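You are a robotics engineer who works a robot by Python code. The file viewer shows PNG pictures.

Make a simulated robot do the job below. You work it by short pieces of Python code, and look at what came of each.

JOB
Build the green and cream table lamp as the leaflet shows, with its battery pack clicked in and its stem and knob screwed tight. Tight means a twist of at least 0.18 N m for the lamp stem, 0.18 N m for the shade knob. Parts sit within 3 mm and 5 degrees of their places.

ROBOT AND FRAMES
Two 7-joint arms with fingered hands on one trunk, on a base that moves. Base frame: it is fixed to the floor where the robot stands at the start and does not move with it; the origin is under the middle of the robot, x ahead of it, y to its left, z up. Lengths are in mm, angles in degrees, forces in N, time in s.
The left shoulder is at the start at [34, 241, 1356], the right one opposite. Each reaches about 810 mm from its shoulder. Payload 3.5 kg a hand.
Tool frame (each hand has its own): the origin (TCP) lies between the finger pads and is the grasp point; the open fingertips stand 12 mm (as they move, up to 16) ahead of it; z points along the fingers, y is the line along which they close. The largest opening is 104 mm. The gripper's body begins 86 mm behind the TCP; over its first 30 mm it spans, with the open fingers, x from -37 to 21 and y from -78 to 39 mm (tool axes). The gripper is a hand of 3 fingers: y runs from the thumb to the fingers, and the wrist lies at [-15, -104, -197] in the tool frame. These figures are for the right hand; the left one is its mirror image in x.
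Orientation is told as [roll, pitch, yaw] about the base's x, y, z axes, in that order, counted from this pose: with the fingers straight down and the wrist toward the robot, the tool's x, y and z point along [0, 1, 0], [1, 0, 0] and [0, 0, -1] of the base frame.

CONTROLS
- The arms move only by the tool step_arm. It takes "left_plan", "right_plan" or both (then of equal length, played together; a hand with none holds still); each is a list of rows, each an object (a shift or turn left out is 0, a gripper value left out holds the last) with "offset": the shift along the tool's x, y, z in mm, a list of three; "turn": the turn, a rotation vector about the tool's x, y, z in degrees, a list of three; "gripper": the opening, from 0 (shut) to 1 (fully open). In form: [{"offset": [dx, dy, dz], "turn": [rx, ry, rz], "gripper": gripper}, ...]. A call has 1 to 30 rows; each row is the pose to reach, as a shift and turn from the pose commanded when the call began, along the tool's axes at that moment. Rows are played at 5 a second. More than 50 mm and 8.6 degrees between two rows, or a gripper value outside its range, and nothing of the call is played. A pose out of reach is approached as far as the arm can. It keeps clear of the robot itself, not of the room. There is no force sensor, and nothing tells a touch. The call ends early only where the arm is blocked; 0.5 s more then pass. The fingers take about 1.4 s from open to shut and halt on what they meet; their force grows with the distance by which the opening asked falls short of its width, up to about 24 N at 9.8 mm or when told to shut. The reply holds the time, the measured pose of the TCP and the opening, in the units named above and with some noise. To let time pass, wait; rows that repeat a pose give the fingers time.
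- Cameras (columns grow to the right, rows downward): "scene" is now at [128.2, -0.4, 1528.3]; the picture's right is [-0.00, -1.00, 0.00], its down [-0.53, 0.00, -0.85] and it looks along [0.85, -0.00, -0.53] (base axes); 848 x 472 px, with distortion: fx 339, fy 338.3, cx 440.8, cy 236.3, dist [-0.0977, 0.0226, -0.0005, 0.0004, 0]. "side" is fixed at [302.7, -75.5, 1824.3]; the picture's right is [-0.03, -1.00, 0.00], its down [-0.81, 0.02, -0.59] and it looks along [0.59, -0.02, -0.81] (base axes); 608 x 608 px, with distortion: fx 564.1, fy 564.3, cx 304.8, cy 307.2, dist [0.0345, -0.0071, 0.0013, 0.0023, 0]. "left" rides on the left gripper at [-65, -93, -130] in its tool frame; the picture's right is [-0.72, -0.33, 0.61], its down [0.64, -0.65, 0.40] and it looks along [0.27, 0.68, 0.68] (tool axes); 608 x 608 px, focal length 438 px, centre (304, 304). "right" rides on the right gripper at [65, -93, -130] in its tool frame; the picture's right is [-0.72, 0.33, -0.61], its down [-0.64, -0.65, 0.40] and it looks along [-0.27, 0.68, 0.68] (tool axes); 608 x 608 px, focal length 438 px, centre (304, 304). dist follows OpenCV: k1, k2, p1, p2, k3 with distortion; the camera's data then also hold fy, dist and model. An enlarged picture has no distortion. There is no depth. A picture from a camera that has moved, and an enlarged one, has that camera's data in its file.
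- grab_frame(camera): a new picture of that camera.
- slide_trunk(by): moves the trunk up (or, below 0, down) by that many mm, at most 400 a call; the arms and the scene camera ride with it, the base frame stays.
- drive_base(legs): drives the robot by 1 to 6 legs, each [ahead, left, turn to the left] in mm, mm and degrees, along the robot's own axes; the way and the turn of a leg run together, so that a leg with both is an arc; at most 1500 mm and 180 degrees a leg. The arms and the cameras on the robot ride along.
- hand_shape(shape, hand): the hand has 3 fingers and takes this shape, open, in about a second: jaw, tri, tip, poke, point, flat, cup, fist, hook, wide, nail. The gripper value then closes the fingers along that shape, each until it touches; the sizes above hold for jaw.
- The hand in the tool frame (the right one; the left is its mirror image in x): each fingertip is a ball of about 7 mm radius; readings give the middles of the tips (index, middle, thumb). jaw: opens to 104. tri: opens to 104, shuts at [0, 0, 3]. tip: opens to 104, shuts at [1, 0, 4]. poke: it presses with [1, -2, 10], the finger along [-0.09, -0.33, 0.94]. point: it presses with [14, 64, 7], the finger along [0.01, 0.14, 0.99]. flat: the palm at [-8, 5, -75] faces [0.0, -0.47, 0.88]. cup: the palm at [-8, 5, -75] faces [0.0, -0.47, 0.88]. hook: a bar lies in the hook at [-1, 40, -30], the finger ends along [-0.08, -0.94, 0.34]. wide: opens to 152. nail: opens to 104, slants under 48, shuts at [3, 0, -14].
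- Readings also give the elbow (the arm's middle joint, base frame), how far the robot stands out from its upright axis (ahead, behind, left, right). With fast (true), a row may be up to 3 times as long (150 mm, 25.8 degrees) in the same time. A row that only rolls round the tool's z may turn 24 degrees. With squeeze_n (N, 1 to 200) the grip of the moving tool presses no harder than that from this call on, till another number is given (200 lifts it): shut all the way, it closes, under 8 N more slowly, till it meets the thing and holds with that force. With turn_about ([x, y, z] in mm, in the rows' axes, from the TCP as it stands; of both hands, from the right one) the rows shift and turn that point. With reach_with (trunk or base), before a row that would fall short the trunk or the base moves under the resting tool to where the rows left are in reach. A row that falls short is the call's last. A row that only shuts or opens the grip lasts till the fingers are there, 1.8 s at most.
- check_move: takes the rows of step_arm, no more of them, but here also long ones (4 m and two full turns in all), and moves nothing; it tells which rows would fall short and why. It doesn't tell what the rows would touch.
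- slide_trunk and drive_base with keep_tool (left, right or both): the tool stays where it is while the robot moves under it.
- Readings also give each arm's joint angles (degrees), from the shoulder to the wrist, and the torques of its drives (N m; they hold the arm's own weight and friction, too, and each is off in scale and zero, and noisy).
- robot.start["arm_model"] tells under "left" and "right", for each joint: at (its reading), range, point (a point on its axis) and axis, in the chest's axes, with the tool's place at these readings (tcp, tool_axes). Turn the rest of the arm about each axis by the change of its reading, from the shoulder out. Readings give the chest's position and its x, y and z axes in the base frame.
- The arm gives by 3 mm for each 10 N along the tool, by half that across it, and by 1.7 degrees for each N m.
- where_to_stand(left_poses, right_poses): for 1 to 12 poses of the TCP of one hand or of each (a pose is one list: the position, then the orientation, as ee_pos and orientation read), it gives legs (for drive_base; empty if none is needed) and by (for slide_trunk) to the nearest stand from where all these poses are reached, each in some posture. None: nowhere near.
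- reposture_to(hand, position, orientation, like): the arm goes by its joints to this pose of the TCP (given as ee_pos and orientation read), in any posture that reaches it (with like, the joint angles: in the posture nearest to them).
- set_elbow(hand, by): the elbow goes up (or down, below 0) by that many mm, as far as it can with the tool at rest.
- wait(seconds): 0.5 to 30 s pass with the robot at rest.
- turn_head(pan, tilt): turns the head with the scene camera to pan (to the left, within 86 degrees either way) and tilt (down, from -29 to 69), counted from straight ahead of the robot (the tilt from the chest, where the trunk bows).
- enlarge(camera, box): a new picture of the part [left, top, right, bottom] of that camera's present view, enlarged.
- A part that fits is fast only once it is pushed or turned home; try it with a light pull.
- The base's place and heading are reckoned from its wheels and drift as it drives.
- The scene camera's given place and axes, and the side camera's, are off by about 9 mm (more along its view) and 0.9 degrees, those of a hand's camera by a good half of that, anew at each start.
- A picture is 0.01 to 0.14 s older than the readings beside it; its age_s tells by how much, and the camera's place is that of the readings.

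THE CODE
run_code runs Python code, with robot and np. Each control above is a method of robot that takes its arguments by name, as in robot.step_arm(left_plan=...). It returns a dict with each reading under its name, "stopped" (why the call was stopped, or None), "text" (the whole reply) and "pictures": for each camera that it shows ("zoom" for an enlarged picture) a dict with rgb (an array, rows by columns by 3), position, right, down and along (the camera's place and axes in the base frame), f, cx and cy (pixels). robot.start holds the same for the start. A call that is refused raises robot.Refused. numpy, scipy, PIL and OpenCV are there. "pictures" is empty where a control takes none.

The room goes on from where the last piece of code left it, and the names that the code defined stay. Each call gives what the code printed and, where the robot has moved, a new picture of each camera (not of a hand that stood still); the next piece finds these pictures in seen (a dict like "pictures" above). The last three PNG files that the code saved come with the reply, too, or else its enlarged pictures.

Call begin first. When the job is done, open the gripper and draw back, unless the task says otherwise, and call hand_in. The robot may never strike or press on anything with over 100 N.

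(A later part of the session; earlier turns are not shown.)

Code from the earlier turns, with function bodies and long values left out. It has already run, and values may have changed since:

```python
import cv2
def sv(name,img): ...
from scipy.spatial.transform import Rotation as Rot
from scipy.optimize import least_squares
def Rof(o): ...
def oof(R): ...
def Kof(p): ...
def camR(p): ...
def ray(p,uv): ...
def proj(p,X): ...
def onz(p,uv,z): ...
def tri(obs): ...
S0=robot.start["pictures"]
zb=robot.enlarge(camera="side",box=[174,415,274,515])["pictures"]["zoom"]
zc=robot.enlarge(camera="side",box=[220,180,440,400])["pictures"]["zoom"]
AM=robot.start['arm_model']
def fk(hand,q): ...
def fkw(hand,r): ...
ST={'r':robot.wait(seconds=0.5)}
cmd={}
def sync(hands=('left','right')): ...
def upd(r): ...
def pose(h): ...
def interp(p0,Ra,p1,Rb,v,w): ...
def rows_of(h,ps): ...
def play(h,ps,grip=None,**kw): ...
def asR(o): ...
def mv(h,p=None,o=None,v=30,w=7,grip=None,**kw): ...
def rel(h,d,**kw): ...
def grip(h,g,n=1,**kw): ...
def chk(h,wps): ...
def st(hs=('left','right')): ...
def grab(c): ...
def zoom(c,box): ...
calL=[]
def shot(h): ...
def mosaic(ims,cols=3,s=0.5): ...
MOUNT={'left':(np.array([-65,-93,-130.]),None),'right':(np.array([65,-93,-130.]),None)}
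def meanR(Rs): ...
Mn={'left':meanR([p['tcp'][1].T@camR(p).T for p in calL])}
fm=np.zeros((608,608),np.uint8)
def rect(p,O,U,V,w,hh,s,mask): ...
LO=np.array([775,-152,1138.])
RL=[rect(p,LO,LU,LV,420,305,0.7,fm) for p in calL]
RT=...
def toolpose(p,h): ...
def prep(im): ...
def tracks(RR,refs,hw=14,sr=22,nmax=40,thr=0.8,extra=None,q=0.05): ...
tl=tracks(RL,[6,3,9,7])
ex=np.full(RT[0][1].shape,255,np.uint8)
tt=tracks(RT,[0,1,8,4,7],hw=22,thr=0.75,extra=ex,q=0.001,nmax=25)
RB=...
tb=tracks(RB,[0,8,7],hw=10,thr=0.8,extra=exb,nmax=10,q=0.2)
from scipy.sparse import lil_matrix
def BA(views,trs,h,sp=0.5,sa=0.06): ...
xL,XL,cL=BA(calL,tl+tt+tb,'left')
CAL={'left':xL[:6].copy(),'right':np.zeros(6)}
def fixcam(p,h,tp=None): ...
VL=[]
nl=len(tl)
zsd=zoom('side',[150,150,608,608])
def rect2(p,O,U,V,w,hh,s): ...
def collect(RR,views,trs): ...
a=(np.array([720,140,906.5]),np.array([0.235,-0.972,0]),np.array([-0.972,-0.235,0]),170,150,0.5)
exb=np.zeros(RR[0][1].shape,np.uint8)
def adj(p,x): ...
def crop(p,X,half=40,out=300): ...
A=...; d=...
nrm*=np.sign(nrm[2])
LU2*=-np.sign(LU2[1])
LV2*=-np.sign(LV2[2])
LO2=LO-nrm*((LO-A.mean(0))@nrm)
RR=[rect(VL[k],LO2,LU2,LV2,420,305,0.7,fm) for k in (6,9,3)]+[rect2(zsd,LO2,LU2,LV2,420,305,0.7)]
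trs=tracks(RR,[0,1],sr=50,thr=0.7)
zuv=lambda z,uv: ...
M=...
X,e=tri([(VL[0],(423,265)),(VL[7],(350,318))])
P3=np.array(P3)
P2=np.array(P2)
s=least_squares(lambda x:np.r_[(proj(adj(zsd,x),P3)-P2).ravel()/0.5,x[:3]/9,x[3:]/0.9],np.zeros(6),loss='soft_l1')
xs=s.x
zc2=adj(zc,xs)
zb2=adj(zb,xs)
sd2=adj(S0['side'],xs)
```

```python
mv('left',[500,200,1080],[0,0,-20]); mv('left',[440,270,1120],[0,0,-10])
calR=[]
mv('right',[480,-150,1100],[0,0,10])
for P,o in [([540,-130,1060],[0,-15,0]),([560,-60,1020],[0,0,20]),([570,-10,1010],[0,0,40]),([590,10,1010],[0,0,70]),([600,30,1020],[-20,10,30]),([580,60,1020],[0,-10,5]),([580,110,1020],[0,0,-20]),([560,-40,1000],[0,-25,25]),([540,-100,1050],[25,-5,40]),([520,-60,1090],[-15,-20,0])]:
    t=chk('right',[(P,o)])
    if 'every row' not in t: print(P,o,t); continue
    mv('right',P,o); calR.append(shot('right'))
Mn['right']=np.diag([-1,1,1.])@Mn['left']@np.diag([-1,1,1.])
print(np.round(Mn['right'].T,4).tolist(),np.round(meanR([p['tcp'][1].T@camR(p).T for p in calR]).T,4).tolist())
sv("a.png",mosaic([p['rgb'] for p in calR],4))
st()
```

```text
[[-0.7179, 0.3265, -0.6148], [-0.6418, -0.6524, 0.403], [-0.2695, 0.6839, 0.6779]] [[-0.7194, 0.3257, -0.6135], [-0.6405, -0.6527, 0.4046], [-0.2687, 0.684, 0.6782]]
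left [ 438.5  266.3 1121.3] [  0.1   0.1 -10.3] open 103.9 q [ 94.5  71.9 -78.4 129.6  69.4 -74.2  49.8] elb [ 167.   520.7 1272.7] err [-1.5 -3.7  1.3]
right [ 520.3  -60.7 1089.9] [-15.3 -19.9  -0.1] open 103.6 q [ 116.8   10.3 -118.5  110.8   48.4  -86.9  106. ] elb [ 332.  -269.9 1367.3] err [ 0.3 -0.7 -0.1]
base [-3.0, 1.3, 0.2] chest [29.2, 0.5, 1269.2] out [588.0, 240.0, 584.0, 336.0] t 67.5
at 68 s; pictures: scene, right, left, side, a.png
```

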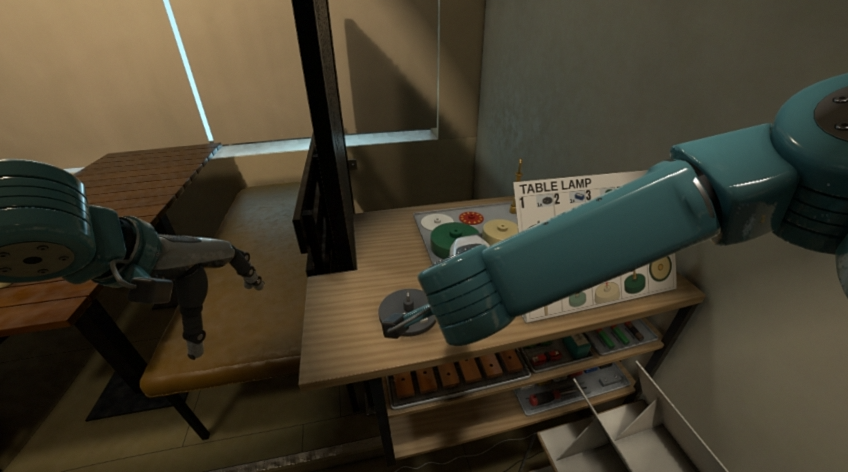

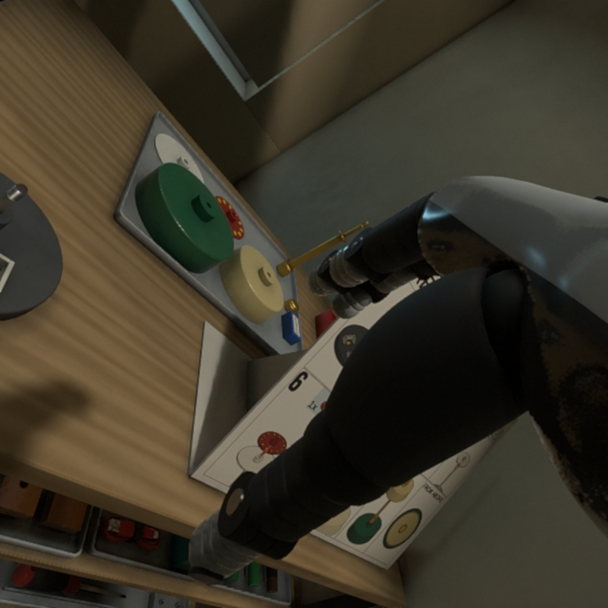

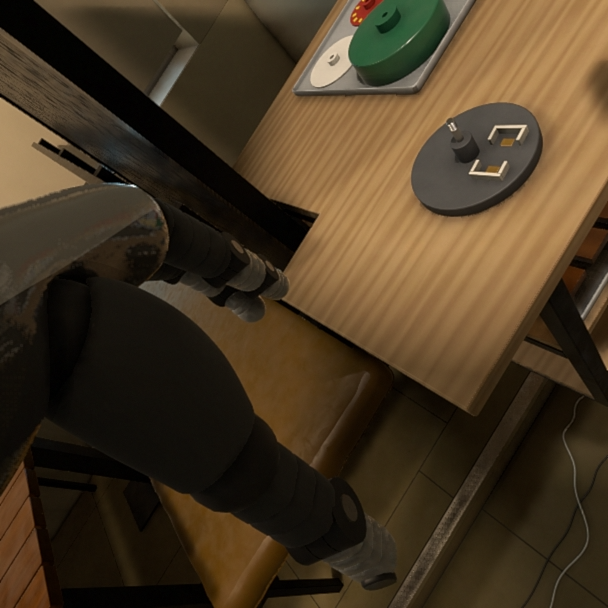

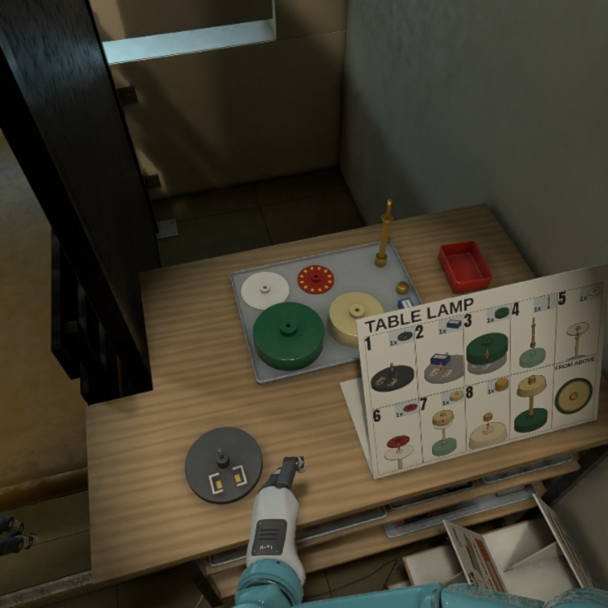

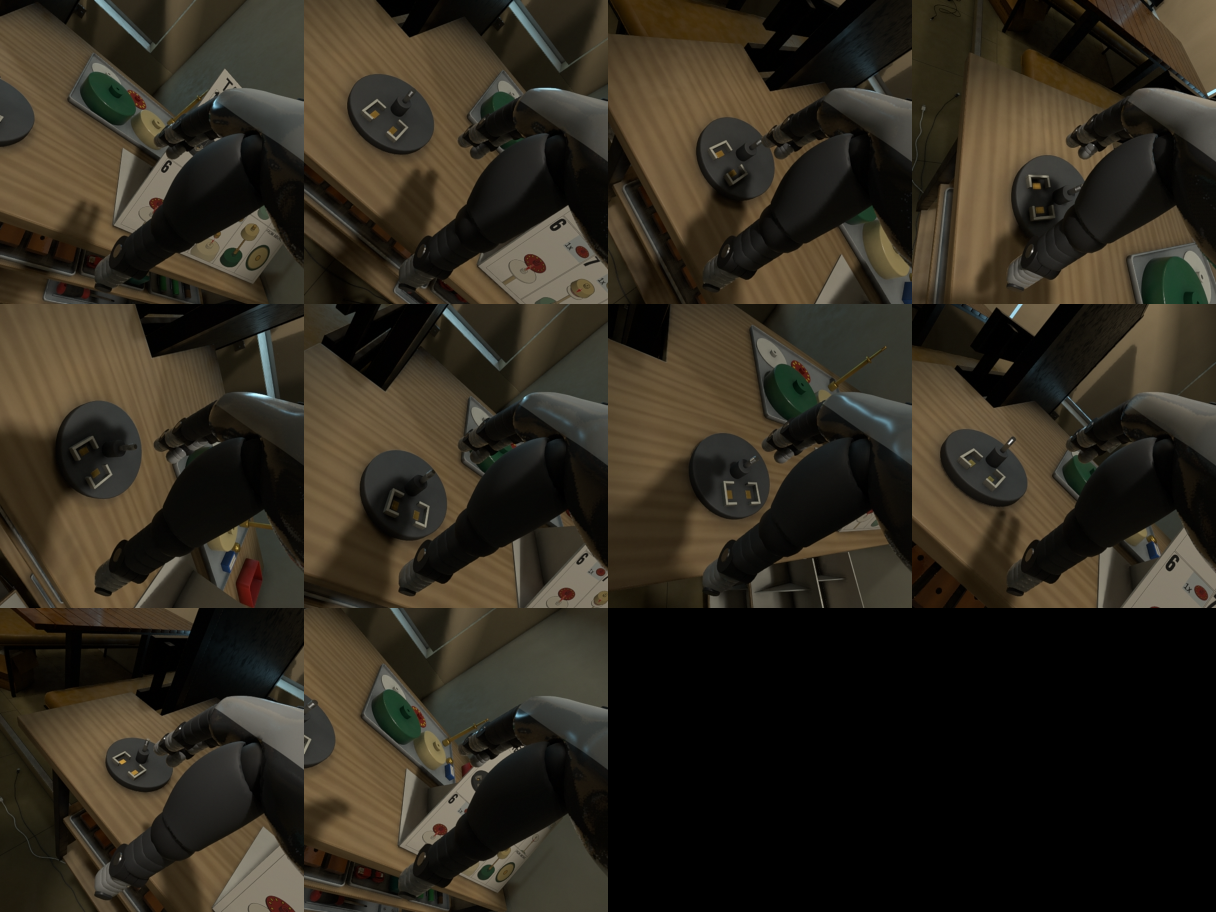

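```python
Mn['left']=meanR([Mn['left'],np.diag([-1,1,1.])@meanR([p['tcp'][1].T@camR(p).T for p in calR])@np.diag([-1,1,1.])]); Mn['right']=np.diag([-1,1,1.])@Mn['left']@np.diag([-1,1,1.])
FM={'left':fm,'right':fm[:,::-1].copy()}
from scipy.optimize._numdiff import approx_derivative,group_columns
def BA2(views,hs,trs,sp=0.55,sa=0.06):
    TP=[toolpose(p,h) for p,h in zip(views,hs)]; nv=len(views); G=12
    XX=[tri([(views[k],uv) for k,uv in t.items()]) for t in trs]
    keep=[i for i,(X,e) in enumerate(XX) if e.max()<12 and 450<X[0]<1000 and 870<X[2]<1160]; trs=[trs[i] for i in keep]
    X0=np.array([XX[i][0] for i in keep])
    ob=np.array([(i,k,uv[0],uv[1]) for i,t in enumerate(trs) for k,uv in t.items()]); pi=ob[:,0].astype(int); vi=ob[:,1].astype(int)
    def cams(x):
        Rc=[];pc=[]
        for k,(p,R) in enumerate(TP):
            h=hs[k]; m=x[:6] if h=='left' else x[6:12]
            d=x[G+6*k:G+6+6*k]; R=R@Rot.from_rotvec(np.radians(d[3:])).as_matrix()
            Rc.append(R@Rot.from_rotvec(np.radians(m[3:6])).as_matrix()@Mn[h]); pc.append(p+d[:3]+R@(MOUNT[h][0]+m[:3]))
        return np.array(Rc),np.array(pc)
    def rep(x):
        Rc,pc=cams(x); X=x[G+6*nv:].reshape(-1,3)
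        c=np.einsum('nji,nj->ni',Rc[vi],X[pi]-pc[vi]); return c[:,:2]/c[:,2:]*437.9+304-ob[:,2:]
    def f(x):
        e=rep(x)/0.4; n=np.linalg.norm(e,axis=1,keepdims=True)+1e-9; e=e*np.sqrt(np.log1p(n*n))/n
        d=x[G:G+6*nv].reshape(-1,6)/np.array([sp]*3+[sa]*3)
        return np.r_[e.ravel(),d.ravel(),x[:G]/np.array(([4]*3+[.5]*3)*2)]
    x0=np.r_[np.zeros(G+6*nv),X0.ravel()]
    Sp=lil_matrix((len(f(x0)),len(x0)),dtype=int)
    for n in range(len(ob)):
        Sp[2*n:2*n+2,:G]=1; Sp[2*n:2*n+2,G+6*vi[n]:G+6+6*vi[n]]=1; Sp[2*n:2*n+2,G+6*nv+3*pi[n]:G+3+6*nv+3*pi[n]]=1
    for j in range(6*nv): Sp[2*len(ob)+j,G+j]=1
    for j in range(G): Sp[2*len(ob)+6*nv+j,j]=1
    gr=group_columns(Sp); x=x0; lam=1e-3
    for it in range(60):
        J=approx_derivative(f,x,sparsity=(Sp,gr),method='2-point'); r_=f(x); H=(J.T@J).toarray()+1e-6*np.eye(len(x)); g=J.T@r_
        while True:
            dx=-np.linalg.solve(H+lam*np.diag(np.diag(H))*1e-3,g)
            if (f(x+dx)**2).sum()<=(r_**2).sum() or lam>1e6: break
            lam*=10
        x=x+dx; lam=max(lam/5,1e-6)
        if np.abs(dx[:G]).max()<2e-3 and it>10: break
    e=np.linalg.norm(rep(x),axis=1); sd=np.sqrt(np.diag(np.linalg.inv(H))[:G])
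    print('it',it,'n',len(trs),'med err',np.median(e),'mount',np.round(x[:G],2).tolist(),'sd',np.round(sd,2).tolist()); print(np.round(x[G:G+6*nv].reshape(-1,6).std(0),2).tolist())
    return x,x[G+6*nv:].reshape(-1,3),cams(x)
views=calL+calR; hs=['left']*len(calL)+['right']*len(calR)
FV=[fixcam(p,h) for p,h in zip(views,hs)]
RL=[rect(p,LO2,LU2,LV2,420,305,0.7,FM[h]) for p,h in zip(FV,hs)]
tl=tracks(RL,[6,3,9,7,11,10])
RT=[rect(p,np.array([800,220,884.]),np.array([0.235,-0.972,0]),np.array([-0.972,-0.235,0]),420,280,0.7,FM[h]) for p,h in zip(FV,hs)]
ex=np.full(RT[0][1].shape,255,np.uint8); cv2.circle(ex,(180,233),135,0,-1)
tt=tracks(RT,[0,1,8,4,7,11,12,14,16],hw=22,sr=14,thr=0.8,extra=ex,q=0.001,nmax=20)
RB=[rect(p,np.array([700,140,906.5]),np.array([0.235,-0.972,0]),np.array([-0.972,-0.235,0]),150,130,0.5,FM[h]) for p,h in zip(FV,hs)]
exb=np.zeros(RB[0][1].shape,np.uint8); exb[130:,:]=255
tb=tracks(RB,[0,8,7,11,16],hw=10,thr=0.85,extra=exb,nmax=8,q=0.2)
print(len(tl),len(tt),len(tb))
xB,XB,cB=BA2(views,hs,tl+tt+tb)
print(np.histogram(XB[:,2],bins=np.arange(878,912,1.)))
```

```text
78 147 25
it 15 n 250 med err 0.25524952204429113 mount [-1.66, -1.58, 4.32, -0.33, -0.02, -0.41, -4.88, 0.47, 0.52, 0.09, 0.35, -0.14] sd [0.43, 0.45, 0.59, 0.05, 0.05, 0.06, 0.42, 0.48, 0.6, 0.05, 0.05, 0.06]
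[0.4, 0.43, 0.54, 0.05, 0.04, 0.05]
(array([ 3,  5, 21, 19, 17, 44,  7,  3,  4,  6,  1,  4,  0,  0,  1,  1,  3,  0,  0,  0,  0,  0,  0,  0,  0,  0,  2, 23,  0,  0,  0,  1,  0]), array([878., 879., 880., 881., 882., 883., 884., 885., 886., 887., 888., 889., 890., 891., 892., 893., 894., 895., 896., 897., 898., 899., 900.,
       901., 902., 903., 904., 905., 906., 907., 908., 909., 910., 911.]))
at 68 s; pictures: none, as the robot has not moved
```

```python
CAL={'left':xB[:6].copy(),'right':xB[6:12].copy()}
def curcam(h):
    r=robot.grab_frame(camera=h); p=r['pictures'][h]
    if 'left_ee_pos' in r: upd(r)
    p['tcp']=pose(h); p['cmd']=cmd[h]; p['fk']=fkw(h,ST['r'])[:2]
    return fixcam(p,h)
def look(h,X,half=60,base=None):
    c=base if base is not None else curcam(h)
    X=np.array(X,float); u,v=proj(c,X); d=(X-c['position'])@c['along']; s=max(51,half*c['f']/d); s=int(min(s,303))
    u=int(np.clip(u,s,608-s)); v=int(np.clip(v,s,608-s))
    z=zoom(h,[u-s,v-s,u+s,v+s]); q=dict(c); q.update(rgb=z['rgb'],f=z['f'],cx=z['cx'],cy=z['cy']); return q
def gam(im,g=0.7): return (255*(np.asarray(im)/255.)**g).astype(np.uint8)
mv('right',[560,-40,1000],[0,-25,25]); robot.wait(seconds=0.5); b1=look('right',[655,56,915],48)
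mv('right',[600,30,1000],[-10,0,20]); robot.wait(seconds=0.5); b2=look('right',[655,56,915],48)
mv('right',[600,120,1010],[0,0,-30]); robot.wait(seconds=0.5); b3=look('right',[655,56,915],48)
for n,b in zip("abc",(b1,b2,b3)): sv(n+".png",gam(b['rgb']))
```

```text
!! ['right hand out of reach, approached as far as the arm can: row 6 (row 6: joint 2 at its end (1 is at the shoulder); short by 3.0 mm and 1.0 degrees)'] 27.441938707022874
at 74 s; pictures: scene, right, side, a.png, b.png, c.png
```

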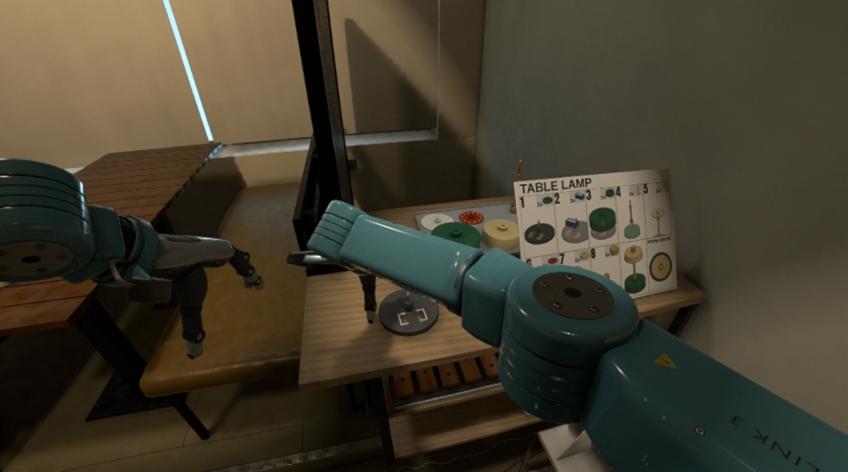

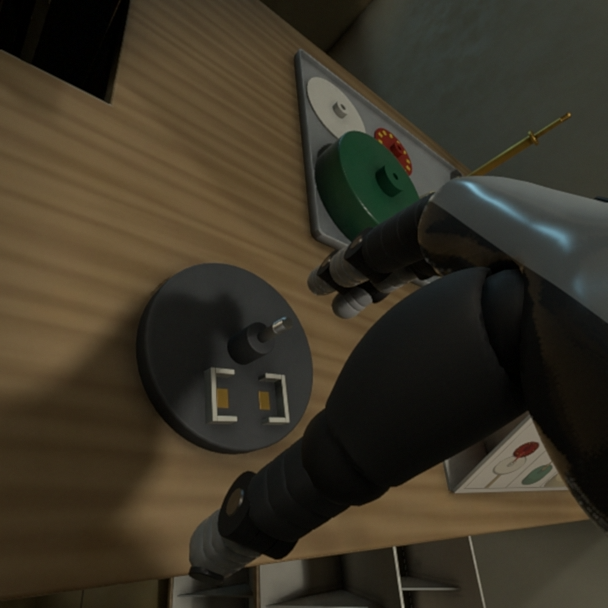

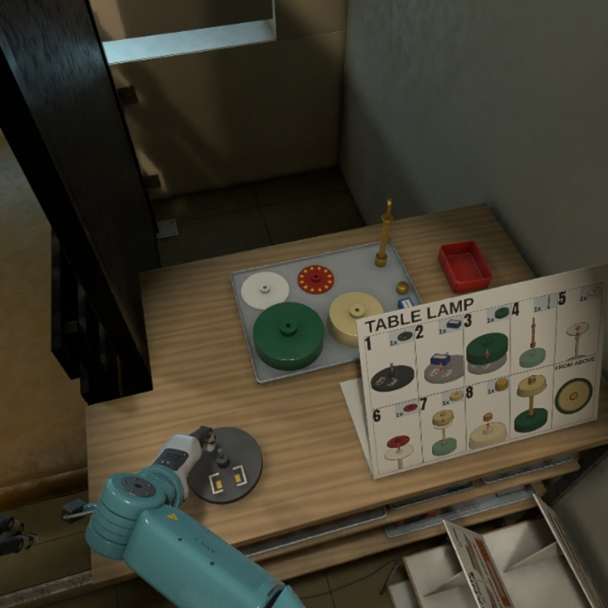

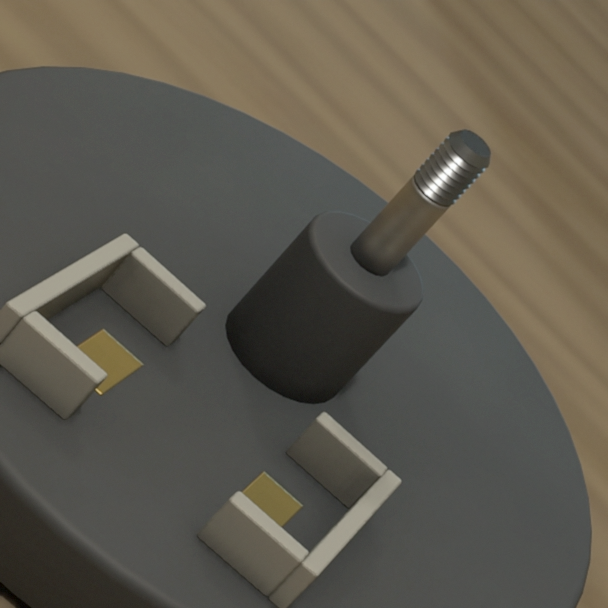

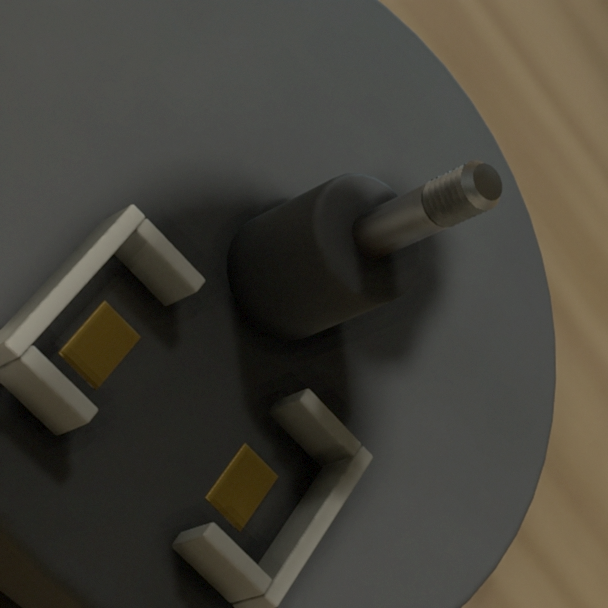

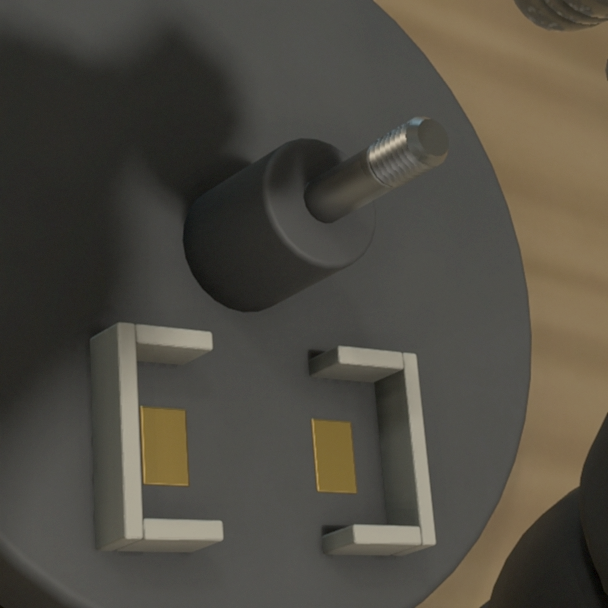

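```python
F={'stud':[(469,146),(487,182),(432,136)],
'outFarL':[(127,234),(133,205),(118,323)],'outFarR':[(402,480),(373,456),(416,353)],
'inFarL':[(130,252),(138,227),(137,342)],'inFarR':[(379,477),(354,455),(405,369)],
'inNearL':[(35,311),(31,346),(143,519)],'inNearR':[(308,555),(273,581),(420,526)],
'padL_a':[(104,329),(105,300),(141,406)],'padR_a':[(265,472),(245,443),(312,419)],'padR_b':[(302,505),(279,476),(351,421)],'padL_b':[(143,364),(141,335),(186,408)]}
Fp={}
for n,uv in F.items():
    X,e=tri(list(zip((b1,b2,b3),uv))); Fp[n]=X; print(n,X,e)
print('len',np.linalg.norm(Fp['inFarL']-Fp['inFarR']),np.linalg.norm(Fp['inNearL']-Fp['inNearR']),'wid',np.linalg.norm(Fp['inFarL']-Fp['inNearL']),np.linalg.norm(Fp['inFarR']-Fp['inNearR']))
hc=np.mean([Fp[k] for k in('inFarL','inFarR','inNearL','inNearR')],0); d=Fp['inFarL']-Fp['inFarR']+Fp['inNearL']-Fp['inNearR']
print(hc,np.degrees(np.arctan2(d[1],d[0])),Fp['stud']-hc)
def circ(c,r,n=72,ax=(0,0,1)):
    ax=np.array(ax,float);ax/=np.linalg.norm(ax); u=np.cross([0,1,0.01],ax);u/=np.linalg.norm(u);v=np.cross(ax,u)
    t=np.linspace(0,2*np.pi,n,endpoint=False); return np.array(c,float)+r*(np.outer(np.cos(t),u)+np.outer(np.sin(t),v))
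def over(p,curves,g=0.7,col=(255,0,255),dots=True):
    im=np.ascontiguousarray(gam(p['rgb'],g))
    for c in curves:
        uv=np.atleast_2d(proj(p,c))-0.5
        if dots:
            for u in uv:
                if np.abs(u).max()<5000: cv2.circle(im,tuple((u*16).astype(int).tolist()),14,col,-1,cv2.LINE_AA,4)
        else: cv2.polylines(im,[(uv*16).astype(np.int32)],True,col,1,cv2.LINE_AA,4)
    return im
s_=Fp['stud']; cs=[circ([s_[0],s_[1],z],r,36) for z,r in [(896,12),(920,12),(s_[2],2.8),(s_[2]-1.2,4),(s_[2]-9,4)]]+[circ([s_[0],s_[1],896],70)]
sv("a.png",over(b1,cs)); sv("b.png",over(b3,cs))
```

```text
stud [670.4  60.2 947.6] [0.6 0.4 0.9]
outFarL [644.3  81.7 904.6] [0.3 0.7 0.4]
outFarR [661.4  27.5 904.9] [0.3 0.8 0.5]
inFarL [642.5  78.2 904.8] [0.3 0.7 0.6]
inFarR [657.8  29.4 904.8] [0.3 0.8 0.7]
inNearL [617.3  70.1 904.6] [0.3 0.7 0.4]
inNearR [632.9  21.2 904.4] [0.2 0.6 0.5]
padL_a [637.4  70.7 896. ] [0.3 0.7 0.4]
padR_a [647.  40. 896.] [0.4 0.8 0.4]
padR_b [649.4  32.5 896.2] [0.2 0.6 0.5]
padL_b [639.8  63.3 896.1] [0.3 0.7 0.6]
len 51.16619016106926 51.295330074195135 wid 26.554598453525067 26.24558698316028
[637.6  49.7 904.6] 107.52412479820543 [32.8 10.5 43. ]
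at 74 s; pictures: a.png, b.png
```

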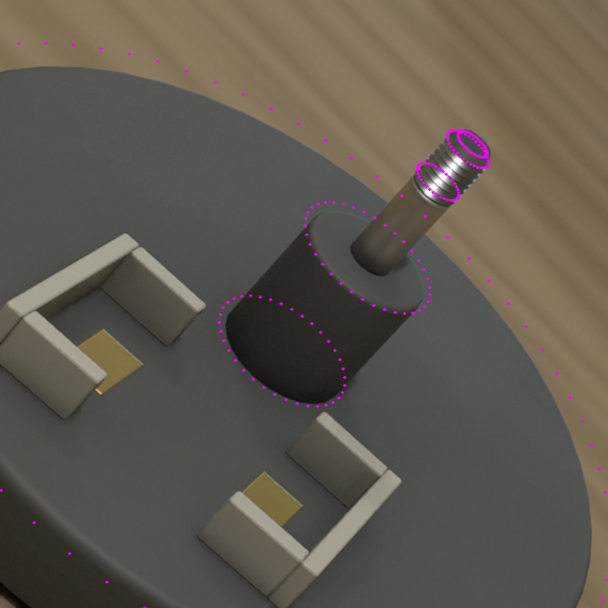

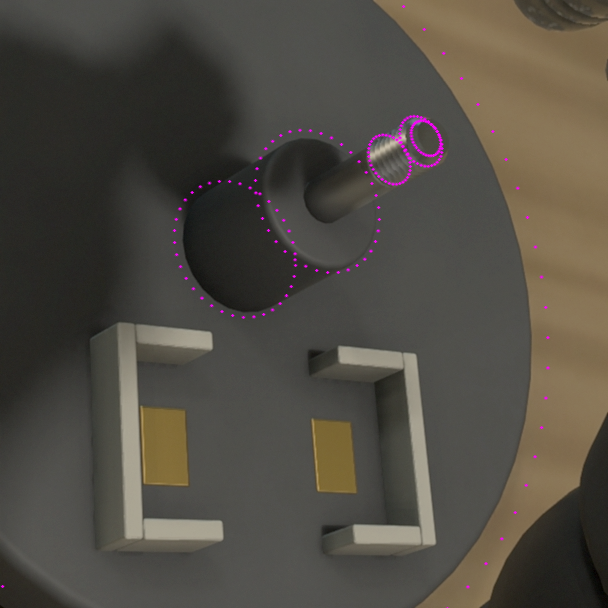

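```python
TF=np.array([0.972,0.235,0]);TL_=np.array([-0.235,0.972,0]);UP=np.array([0,0,1.])
def grid(O,U,V,s=12):
    nu=int(np.linalg.norm(U)/s)+2; nv=int(np.linalg.norm(V)/s)+2
    return (np.array(O,float)+np.linspace(0,1,nu)[:,None,None]*U+np.linspace(0,1,nv)[None,:,None]*V).reshape(-1,3)
def cyl(c,r,z0,z1): return np.vstack([circ([c[0],c[1],z],r,16) for z in np.linspace(z0,z1,int((z1-z0)/12)+2)]+[circ([c[0],c[1],z1],r/2,8)])
lBL=np.array([636,-192,886.]); lTL=np.array([784,-160,1150.])
g=grid(lBL-TL_*215,TF*195,UP*264); g=g[(g[:,2]-886)<=((g-lBL)@TF)*264/152]
OBS={'leaf':np.vstack([grid(lBL,lTL-lBL,-TL_*440),g]),
'post':np.vstack([grid([813,203,884],TF*700,UP*900,20),grid([813,203,884],TL_*130,UP*900,20)]),
'wall':grid(np.array([697,-631,700])-TF*900,TF*1600,UP*1000,30),
'table':grid([493,248,884],TF*620,-TL_*890,20),
'stem':cyl((1112,-253),12,887,1075),'shade':cyl((958,-189),60,887,932),'green':cyl((912,-52),70,887,944),'lamp':cyl((670,60),12,884,948)}
def body(h,q,c,C):
    p,R,pts,axs=fk(h,q); p=C@p+c;R=C@R;pts=pts@C.T+c; s=1 if h=='right' else -1
    T=lambda v:p+R@np.array([s*v[0],v[1],v[2]])
    return {'up':(pts[1],pts[3],68),'fore':(pts[3],pts[5],52),'wr':(pts[5],pts[6],52),'palm':(pts[6],T((-5,-20,-95)),42),'cam':(T((65,-93,-130)),T((40,-100,-170)),28),'fing':(T((0,45,-70)),T((0,-45,-70)),28)}
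def clear(h,q,c,C,obs=None):
    out={}
    B=body(h,q,c,C)
    for n,P in (obs or OBS).items():
        best=(1e9,None)
        for k,(a,b,r) in B.items():
            t=np.clip((P-a)@(b-a)/((b-a)@(b-a)),0,1); d=np.linalg.norm(P-a-t[:,None]*(b-a),axis=1).min()-r
            if d<best[0]: best=(round(float(d)),k)
        out[n]=best
    return out
def chest(r=None): r=r or ST['r']; return np.array(r['chest position'],float),np.array(r['chest axes']).T
def chest_at(x,y,hd,z):
    zs_=[1056.8,1159.3,1257.1,1357.6,1460,1560]; fx=np.interp(z,zs_,[102,63,36,17,8,4]); b=np.interp(z,zs_,[16,9.7,5.2,2.2,1,0.5])
    Rz=Rot.from_euler('z',hd,degrees=True).as_matrix(); return np.array([x,y,0])+Rz@np.array([fx,0,z]),Rz@Rot.from_euler('y',b,degrees=True).as_matrix()
def ik(h,q,p,R,c,C,it=30):
    q=np.array(q,float); rg=np.array(AM[h]['range']); pt=C.T@(p-c); Rt=C.T@R
    for i in range(it):
        pp,RR_,pts,axs=fk(h,q); e=np.r_[pt-pp,200*Rot.from_matrix(Rt@RR_.T).as_rotvec()]
        if np.linalg.norm(e)<0.3: break
        J=np.vstack([np.cross(axs,pp-pts).T,200*axs.T]); w=np.ones(7)
        for _ in range(3):
            Jw=J*w; dq=np.degrees(w*(Jw.T@np.linalg.solve(Jw@Jw.T+25*np.eye(6),e))); dq*=min(1,15/max(1e-9,np.abs(dq).max()))
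            bad=((q+dq<rg[:,0])&(q<=rg[:,0]+.01))|((q+dq>rg[:,1])&(q>=rg[:,1]-.01))
            if not bad.any(): break
            w[bad]=0
        q=np.clip(q+dq,rg[:,0],rg[:,1])
    return q,np.linalg.norm(e)
def sim(h,wps,q=None,cC=None,p0=None,verbose=True,lim=60):
    c,C=cC or chest(); q=np.array(ST['r'][h+'_joint angles'] if q is None else q,float)
    pp,RR_,_,_=fk(h,q); cur=(C@pp+c,C@RR_)
    for P,o in wps:
        tgt=(np.array(P,float),asR(o)); worst={}; me=0
        for p,R in interp(*cur,*tgt,25,7):
            q,e=ik(h,q,p,R,c,C); me=max(me,e)
            for n,v in clear(h,q,c,C).items():
                if n not in worst or v[0]<worst[n][0]: worst[n]=v
        cur=tgt
        if verbose: print(np.round(P).tolist(),'q',np.round(q).astype(int).tolist(),'elb',np.round(C@fk(h,q)[2][3]+c).tolist(),'e',round(me,1),{n:v for n,v in worst.items() if v[0]<lim})
    return q
def now(h,lim=80): return {n:v for n,v in clear(h,ST['r'][h+'_joint angles'],*chest()).items() if v[0]<lim}
mv('right',[520,-60,1080],[0,0,0]); mv('right',[420,-280,1100],[0,-20,10])
st()
c,C=chest()
for h,q in [('left',[50,10,-10,110,0,-70,0]),('left',[60,10,-10,100,0,-80,0]),('right',[0,12,-10,130,0,-80,0]),('right',[-15,12,-20,135,0,-85,0])]:
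    p,R,pts,_=fk(h,q); print(h,q,C@p+c,oof(C@R),C@pts[3]+c,C@pts[5]+c, {n:v for n,v in clear(h,q,*chest_at(330,-20,-55,1260)).items() if v[0]<150})
```

```text
!! ['right hand out of reach, approached as far as the arm can: row 9 (row 9: joint 4 at its end (1 is at the shoulder); short by 26.0 mm and 3.0 degrees)'] 28.605244274433296
left [ 438.7  266.7 1121. ] [  0.1   0.1 -10.2] open 103.9 q [ 94.3  72.  -78.6 129.6  69.3 -74.   49.8] elb [ 168.8  517.9 1272.7] err [-1.3 -3.3  1. ]
right [ 434.4 -255.3 1099.1] [  0.1 -17.9   9. ] open 103.6 q [ 83.6  79.9 -81.9 143.6  37.4 -61.5  67.9] elb [ 129.1 -529.9 1255.5] err [0. 0. 0.]
base [-3.0, 1.3, 0.2] chest [29.9, -1.0, 1269.7] out [517.0, 240.0, 585.0, 595.0] t 77.9
left [50, 10, -10, 110, 0, -70, 0] [ 643.5  227.8 1251.6] [ 20.4 -45.6 -14.9] [ 281.5  287.  1078.7] [ 427.5  228.7 1310.1] {'leaf': (-12, 'fore'), 'wall': (144, 'fing'), 'table': (115, 'up'), 'green': (103, 'up'), 'lamp': (120, 'up')}
left [60, 10, -10, 100, 0, -80, 0] [ 660.8  252.  1261.1] [ 17.4 -36.4  -8.1] [ 310.8  287.  1121.8] [ 458.   235.8 1354.2] {'leaf': (-19, 'fore'), 'wall': (123, 'fing'), 'green': (129, 'up')}
right [0, 12, -10, 130, 0, -80, 0] [ 419.7 -223.   912.3] [-11.   -6.1  12.3] [  53.7 -299.4  970.7] [ 293.  -227.3 1096.7] {}
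right [-15, 12, -20, 135, 0, -85, 0] [ 284.5 -157.5  846.1] [-4.   9.6 22.2] [ -24.9 -294.6  979.3] [ 220.2 -185.2 1058.6] {}
at 78 s; pictures: scene, right, side
```

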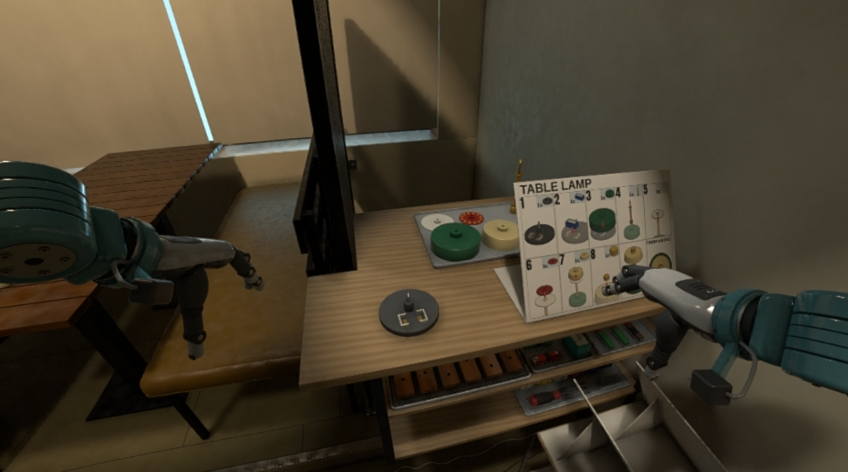

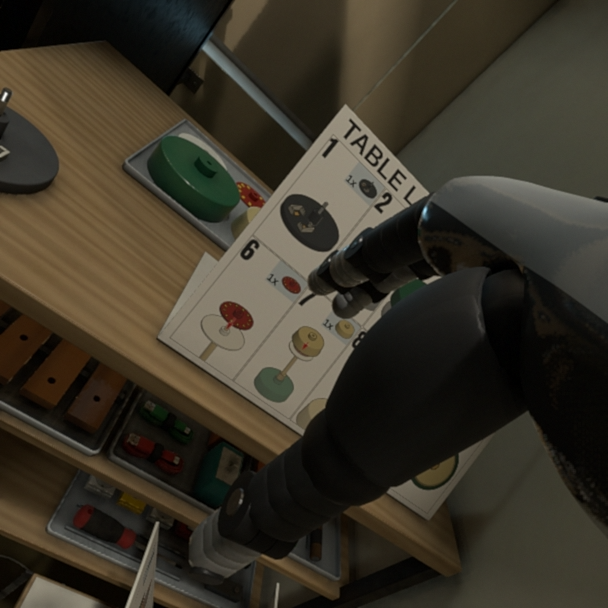

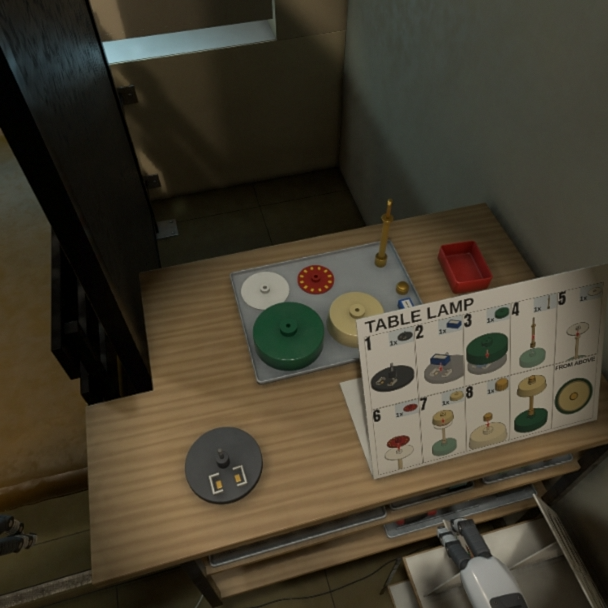

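```python
def swivel(h,q,p,R,c,C,n=10,step=12):
    q,e=ik(h,q,p,R,c,C,80); 
    if e>1: return []
    out=[q]
    for sg in(1,-1):
        qq=q.copy(); prev=None
        for i in range(n):
            pp,_,pts,axs=fk(h,qq); J=np.vstack([np.cross(axs,pp-pts).T,200*axs.T]); nv=np.linalg.svd(J)[2][-1]
            if prev is None: nv=nv*sg*np.sign(nv[2])
            elif nv@prev<0: nv=-nv
            prev=nv; rg=np.array(AM[h]['range']); q2=qq+step*nv
            if (q2<rg[:,0]).any() or (q2>rg[:,1]).any(): break
            qq,e=ik(h,q2,p,R,c,C)
            if e>1: break
            out=out+[qq] if sg==1 else [qq]+out
    return out
ob2={k:OBS[k] for k in('leaf','post')}
for (x,y,hd) in [(330,-20,-55),(330,-20,-45),(320,20,-55),(320,20,-45),(340,-10,-35),(310,0,-65)]:
  for z in (1260,1310):
    c,C=chest_at(x,y,hd,z); s=''
    for n,P,o in [('bat',[985,-295,898],[0,0,-76]),('knob',[1034,-291,898],[0,0,-55]),('stem',[1112,-253,1030],[0,0,-40])]:
        qs=swivel('left',[70,30,-60,50,60,-50,0],np.array(P,float),Rof(o),c,C,n=6,step=20)
        if not qs: s+=f' {n}:--'; continue
        cl=[min(v[0] for v in clear('left',q,c,C,ob2).values()) for q in qs]
        s+=f' {n}: j4={qs[0][3]:.0f} '+str([(round((C@fk('left',q)[2][3]+c)[2]),k) for q,k in zip(qs,cl)][::3])
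    print(x,y,hd,z,s)
```

```text
330 -20 -55 1260  bat: j4=66 [(1254, 92), (1204, 91), (1138, 83), (1070, 88), (1047, 39)] knob: j4=60 [(1258, 87), (1206, 87), (1141, 87), (1078, 85), (1061, 32)] stem: j4=54 [(1312, 112), (1259, 92), (1201, 97), (1149, 89), (1141, 12)]
330 -20 -55 1310  bat: j4=53 [(1261, 87), (1224, 91), (1169, 87), (1116, 67), (1103, 24)] knob: j4=46 [(1258, 81), (1224, 86), (1174, 81), (1129, 60), (1121, 18)] stem: j4=46 [(1328, 123), (1286, 104), (1235, 105), (1191, 89), (1185, 28)]
330 -20 -45 1260  bat: j4=48 [(1232, 78), (1191, 86), (1136, 84), (1093, 67), (1092, 26)] knob: j4=38 [(1222, 68), (1190, 77), (1145, 75), (1113, 57), (1114, 23)] stem: j4=25 [(1269, 119), (1249, 117), (1225, 102), (1209, 78), (1211, 57)]
330 -20 -45 1310  bat: j4=24 [(1215, 52), (1196, 54), (1176, 47), (1167, 33)] knob:-- stem:--
320 20 -55 1260  bat: j4=52 [(1237, 85), (1195, 92), (1138, 91), (1088, 76), (1081, 34)] knob: j4=43 [(1231, 77), (1195, 86), (1145, 85), (1104, 68), (1101, 29)] stem: j4=34 [(1284, 117), (1253, 105), (1215, 109), (1188, 82), (1189, 43)]
320 20 -55 1310  bat: j4=33 [(1234, 65), (1209, 69), (1176, 66), (1151, 50), (1151, 23)] knob:-- stem:--
320 20 -45 1260  bat: j4=13 [(1170, 39), (1172, 40), (1174, 40)] knob:-- stem:--
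320 20 -45 1310  bat:-- knob:-- stem:--
340 -10 -35 1260  bat:-- knob:-- stem:--
340 -10 -35 1310  bat:-- knob:-- stem:--
310 0 -65 1260  bat: j4=68 [(1254, 92), (1211, 92), (1157, 89), (1085, 90), (1042, 50)] knob: j4=62 [(1258, 87), (1211, 87), (1156, 87), (1089, 87), (1054, 41)] stem: j4=55 [(1304, 116), (1256, 101), (1207, 104), (1153, 90), (1135, 12)]
310 0 -65 1310  bat: j4=56 [(1266, 86), (1232, 89), (1182, 86), (1123, 71), (1095, 31)] knob: j4=49 [(1263, 81), (1231, 85), (1183, 82), (1131, 64), (1111, 22)] stem: j4=48 [(1328, 129), (1287, 111), (1240, 111), (1192, 91), (1177, 23)]
at 78 s; pictures: none, as the robot has not moved
```

```python
def Rz(a): return Rot.from_euler('z',a,degrees=True).as_matrix()
def basepose(): return np.array(ST['r']['robot x, y, heading'],float)
def pathclear(wps,qs=None,lim=110):
    b=basepose(); c,C=chest(); cl=Rz(-b[2])@(c-[b[0],b[1],0]); Cl=Rz(-b[2])@C
    for w in wps:
        w=np.array(w,float); worst={}
        for t in np.linspace(0,1,12):
            x=b+(w-b)*t; cc=np.array([x[0],x[1],0])+Rz(x[2])@cl; CC=Rz(x[2])@Cl
            for h in('left','right'):
                q=(qs or {}).get(h,ST['r'][h+'_joint angles'])
                for n,v in clear(h,q,cc,CC).items():
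                    k=h[0]+':'+n
                    if k not in worst or v[0]<worst[k][0]: worst[k]=v
        b=w; print(w,{k:v for k,v in worst.items() if v[0]<lim},'L tcp',CC@fk('left',(qs or {}).get('left',ST['r']['left_joint angles']))[0]+cc)
def goto(x,y,hd,**kw):
    b=basepose(); legs=[]
    d=Rz(-b[2])@np.array([x-b[0],y-b[1],0])
    if np.linalg.norm(d)>3: legs.append([float(d[0]),float(d[1]),0])
    if abs(hd-b[2])>0.5: legs.append([0,0,float(hd-b[2])])
    r=upd(robot.drive_base(legs=legs,**kw)); sync(); return r
cF,CF=chest_at(315,-5,-62,1270)
qs=swivel('left',[70,30,-60,50,60,-50,0],np.array([965,-205,1050.]),Rof([0,0,-65]),cF,CF,n=6,step=20)
for q in qs: print(np.round(q),CF@fk('left',q)[2][3]+cF,{n:v for n,v in clear('left',q,cF,CF).items() if v[0]<120})
```

```text
[ 136.   85. -139.  100.   83.  -46.   15.] [ 839.4  156.7 1283.9] {'leaf': (61, 'cam'), 'post': (-16, 'up'), 'stem': (97, 'fing')}
[ 123.   86. -124.  100.   82.  -48.   15.] [ 839.4  157.6 1276.6] {'leaf': (61, 'cam'), 'post': (-17, 'up'), 'stem': (97, 'fing')}
[ 110.   86. -110.  100.   81.  -49.   15.] [ 839.3  158.1 1271.2] {'leaf': (61, 'cam'), 'post': (-18, 'up'), 'stem': (97, 'fing')}
[ 96.  86. -95. 100.  81. -50.  14.] [ 839.2  158.4 1266.7] {'leaf': (61, 'cam'), 'post': (-18, 'up'), 'stem': (97, 'fing')}
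[ 82.  86. -81. 100.  80. -51.  14.] [ 839.1  158.7 1262.4] {'leaf': (61, 'cam'), 'post': (-18, 'up'), 'stem': (97, 'fing')}
[ 68.  86. -66. 100.  80. -52.  14.] [ 838.9  158.8 1257.8] {'leaf': (61, 'cam'), 'post': (-19, 'up'), 'stem': (97, 'fing')}
[ 55.  85. -51. 100.  79. -53.  14.] [ 838.6  158.9 1252. ] {'leaf': (61, 'cam'), 'post': (-19, 'up'), 'stem': (97, 'fing')}
[ 42.  84. -37. 100.  78. -55.  13.] [ 838.   158.7 1243.5] {'leaf': (61, 'cam'), 'post': (-18, 'up'), 'stem': (97, 'fing')}
[ 30.  81. -22. 100.  75. -58.  12.] [ 836.7  157.6 1228.4] {'leaf': (61, 'cam'), 'post': (-17, 'up'), 'stem': (97, 'fing')}
[ 22.  75.  -8. 100.  71. -65.  10.] [ 832.9  152.4 1199.8] {'leaf': (61, 'cam'), 'post': (-14, 'up'), 'stem': (97, 'fing')}
[ 20.  66.   2. 100.  65. -74.   6.] [ 824.2  137.4 1158.5] {'leaf': (61, 'cam'), 'post': (-1, 'up'), 'stem': (97, 'fing')}
[ 22.  55.  10. 100.  57. -84.   0.] [ 810.   109.9 1116.5] {'leaf': (61, 'cam'), 'post': (25, 'up'), 'stem': (97, 'fing')}
[ 26.  45.  17. 100.  48. -94.  -7.] [ 792.3   73.  1083.6] {'leaf': (61, 'cam'), 'post': (64, 'up'), 'stem': (97, 'fing'), 'green': (106, 'up'), 'lamp': (107, 'up')}
at 78 s; pictures: none, as the robot has not moved
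```

```python
cF,CF=chest_at(315,-5,-62,1260)
qs=swivel('left',[70,30,-60,50,60,-50,0],np.array([985,-285,915.]),Rof([0,0,-76]),cF,CF,n=6,step=20)
for q in qs: print(np.round(q),CF@fk('left',q)[2][3]+cF,{n:v for n,v in clear('left',q,cF,CF).items() if v[0]<120})
r=upd(robot.slide_trunk(by=200)); sync(); st()
pathclear([(0,0,-45)])
```

```text
[ 105.   58. -139.   71.  131.  -19.  -27.] [ 853.7   20.5 1265.9] {'leaf': (95, 'fing'), 'post': (108, 'up'), 'table': (73, 'fing'), 'stem': (72, 'wr'), 'shade': (25, 'fing'), 'green': (107, 'cam')}
[  99.   61. -127.   71.  118.  -23.  -20.] [ 855.    31.5 1251.3] {'leaf': (95, 'fing'), 'post': (99, 'up'), 'table': (73, 'fing'), 'stem': (72, 'wr'), 'shade': (25, 'fing'), 'green': (107, 'cam')}
[  91.   63. -114.   71.  108.  -27.  -16.] [ 854.9   41.5 1234.7] {'leaf': (95, 'fing'), 'post': (91, 'up'), 'table': (73, 'fing'), 'stem': (72, 'wr'), 'shade': (25, 'fing'), 'green': (107, 'cam')}
[ 81.  65. -99.  71. 100. -31. -13.] [ 853.4   49.5 1217.3] {'leaf': (95, 'fing'), 'post': (84, 'up'), 'table': (73, 'fing'), 'stem': (72, 'wr'), 'shade': (25, 'fing'), 'green': (107, 'cam')}
[ 72.  65. -84.  71.  93. -36. -12.] [ 850.5   55.4 1199.4] {'leaf': (95, 'fing'), 'post': (79, 'up'), 'table': (73, 'fing'), 'stem': (72, 'wr'), 'shade': (25, 'fing'), 'green': (107, 'cam')}
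[ 62.  64. -69.  71.  87. -40. -12.] [ 846.1   59.3 1180.4] {'leaf': (95, 'fing'), 'post': (76, 'up'), 'table': (73, 'fing'), 'stem': (72, 'wr'), 'shade': (25, 'fing'), 'green': (107, 'cam')}
[ 53.  61. -53.  71.  81. -46. -13.] [ 839.7   60.8 1159.5] {'leaf': (95, 'fing'), 'post': (75, 'up'), 'table': (73, 'fing'), 'stem': (72, 'wr'), 'shade': (25, 'fing'), 'green': (107, 'cam')}
[ 45.  57. -38.  71.  74. -52. -15.] [ 830.5   58.9 1135.9] {'leaf': (95, 'fing'), 'post': (76, 'up'), 'table': (73, 'fing'), 'stem': (72, 'wr'), 'shade': (25, 'fing'), 'green': (107, 'cam')}
[ 39.  52. -24.  71.  66. -58. -18.] [ 817.5   51.8 1110.1] {'leaf': (95, 'fing'), 'post': (83, 'up'), 'table': (73, 'fing'), 'stem': (72, 'wr'), 'shade': (25, 'fing'), 'green': (107, 'cam')}
[ 36.  45. -10.  71.  57. -65. -22.] [ 800.6   37.7 1084.4] {'leaf': (93, 'fore'), 'post': (98, 'up'), 'table': (73, 'fing'), 'stem': (72, 'wr'), 'shade': (25, 'fing'), 'green': (91, 'up'), 'lamp': (113, 'up')}
[ 35.  37.   3.  71.  48. -72. -28.] [ 780.7   16.  1062.7] {'leaf': (85, 'fore'), 'table': (73, 'fing'), 'stem': (72, 'wr'), 'shade': (25, 'fing'), 'green': (74, 'up'), 'lamp': (89, 'up')}
[ 36.  28.  14.  71.  38. -78. -35.] [ 759.9  -11.9 1048.3] {'leaf': (72, 'fore'), 'table': (73, 'fing'), 'stem': (72, 'wr'), 'shade': (25, 'fing'), 'green': (69, 'up'), 'lamp': (76, 'up')}
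[ 39.  20.  25.  71.  27. -83. -43.] [ 740.   -43.6 1042.8] {'leaf': (52, 'fore'), 'table': (73, 'fing'), 'stem': (72, 'wr'), 'shade': (25, 'fing'), 'green': (73, 'fore'), 'lamp': (80, 'up')}
left [ 439.9  269.4 1320.2] [  0.1   0.1 -10.3] open 103.9 q [ 66.5  63.9 -50.1 123.4  65.2 -83.9  42.4] elb [ 170.3  502.5 1419.3] err [0. 0. 0.]
right [ 433.6 -256.8 1297.9] [  0.2 -17.8   8.9] open 103.6 q [ 52.3  73.6 -50.8 138.4  40.1 -65.7  58.5] elb [ 120.1 -523.  1413.4] err [0. 0. 0.]
base [-3.0, 1.3, 0.2] chest [3.6, -1.0, 1463.8] out [518.0, 240.0, 575.0, 593.0] t 80.8
[  0.   0. -45.] {} L tcp [ 501.4 -125.7 1319.3]
at 81 s; pictures: scene, right, left, side
```

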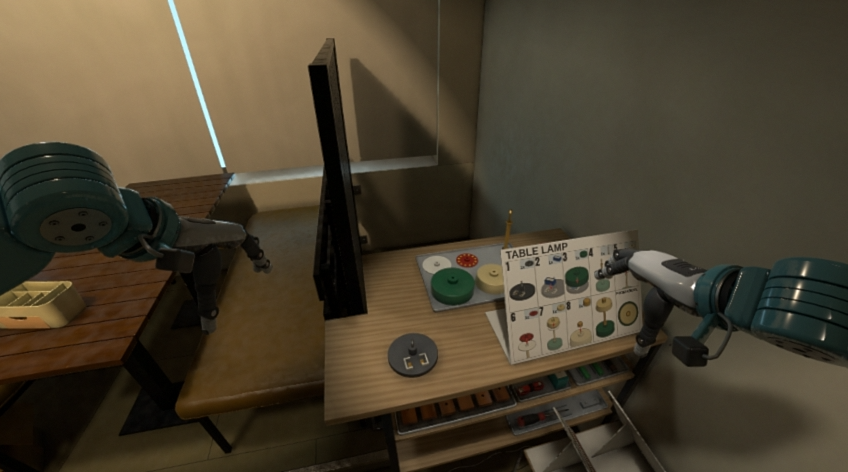

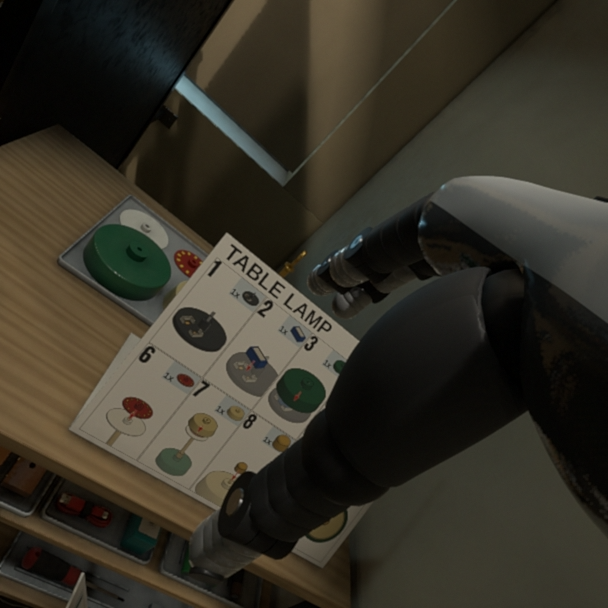

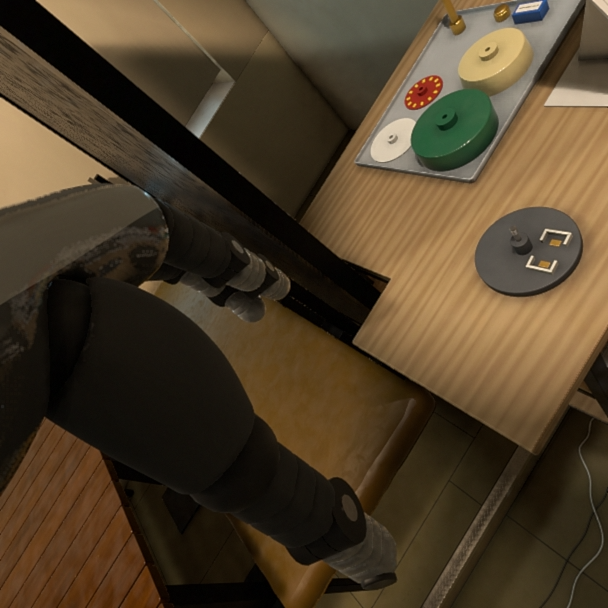

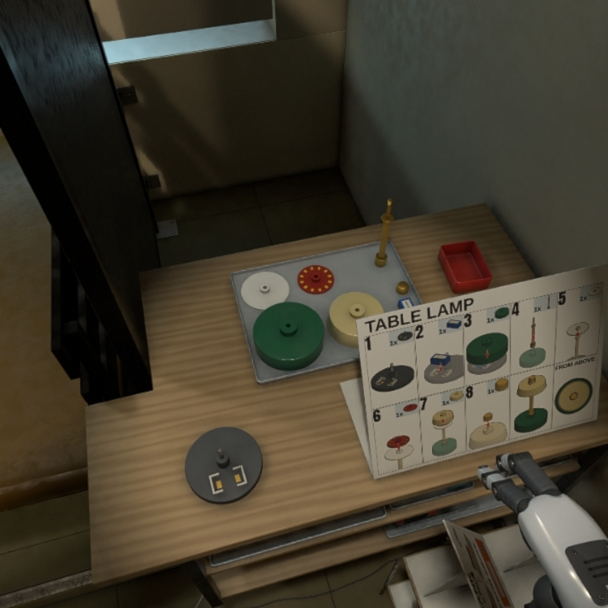

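```python
upd(robot.set_elbow(hand='right',by=-200)); sync(('right',))
upd(robot.turn_head(pan=-86,tilt=25)); sv("a.png",gam(grab('scene')['rgb']))
upd(robot.turn_head(pan=0,tilt=40)); st()
```

```text
left [ 439.9  269.1 1320. ] [  0.1   0.1 -10.3] open 103.9 q [ 65.3  63.5 -49.  123.5  64.8 -84.2  42.2] elb [ 172.2  498.6 1418.9] err [ 0.  -0.3 -0.2]
right [ 434.4 -255.9 1299.2] [  0.2 -17.9   8.9] open 103.6 q [  20.7   20.7    4.2  138.3   27.3 -100.7    9.3] elb [ 145.9 -351.  1214.5] err [0.1 0.2 0.4]
base [-3.0, 1.3, 0.2] chest [2.9, 0.0, 1468.2] out [518.0, 240.0, 575.0, 413.0] t 87.0
at 87 s; pictures: scene, side, a.png
```

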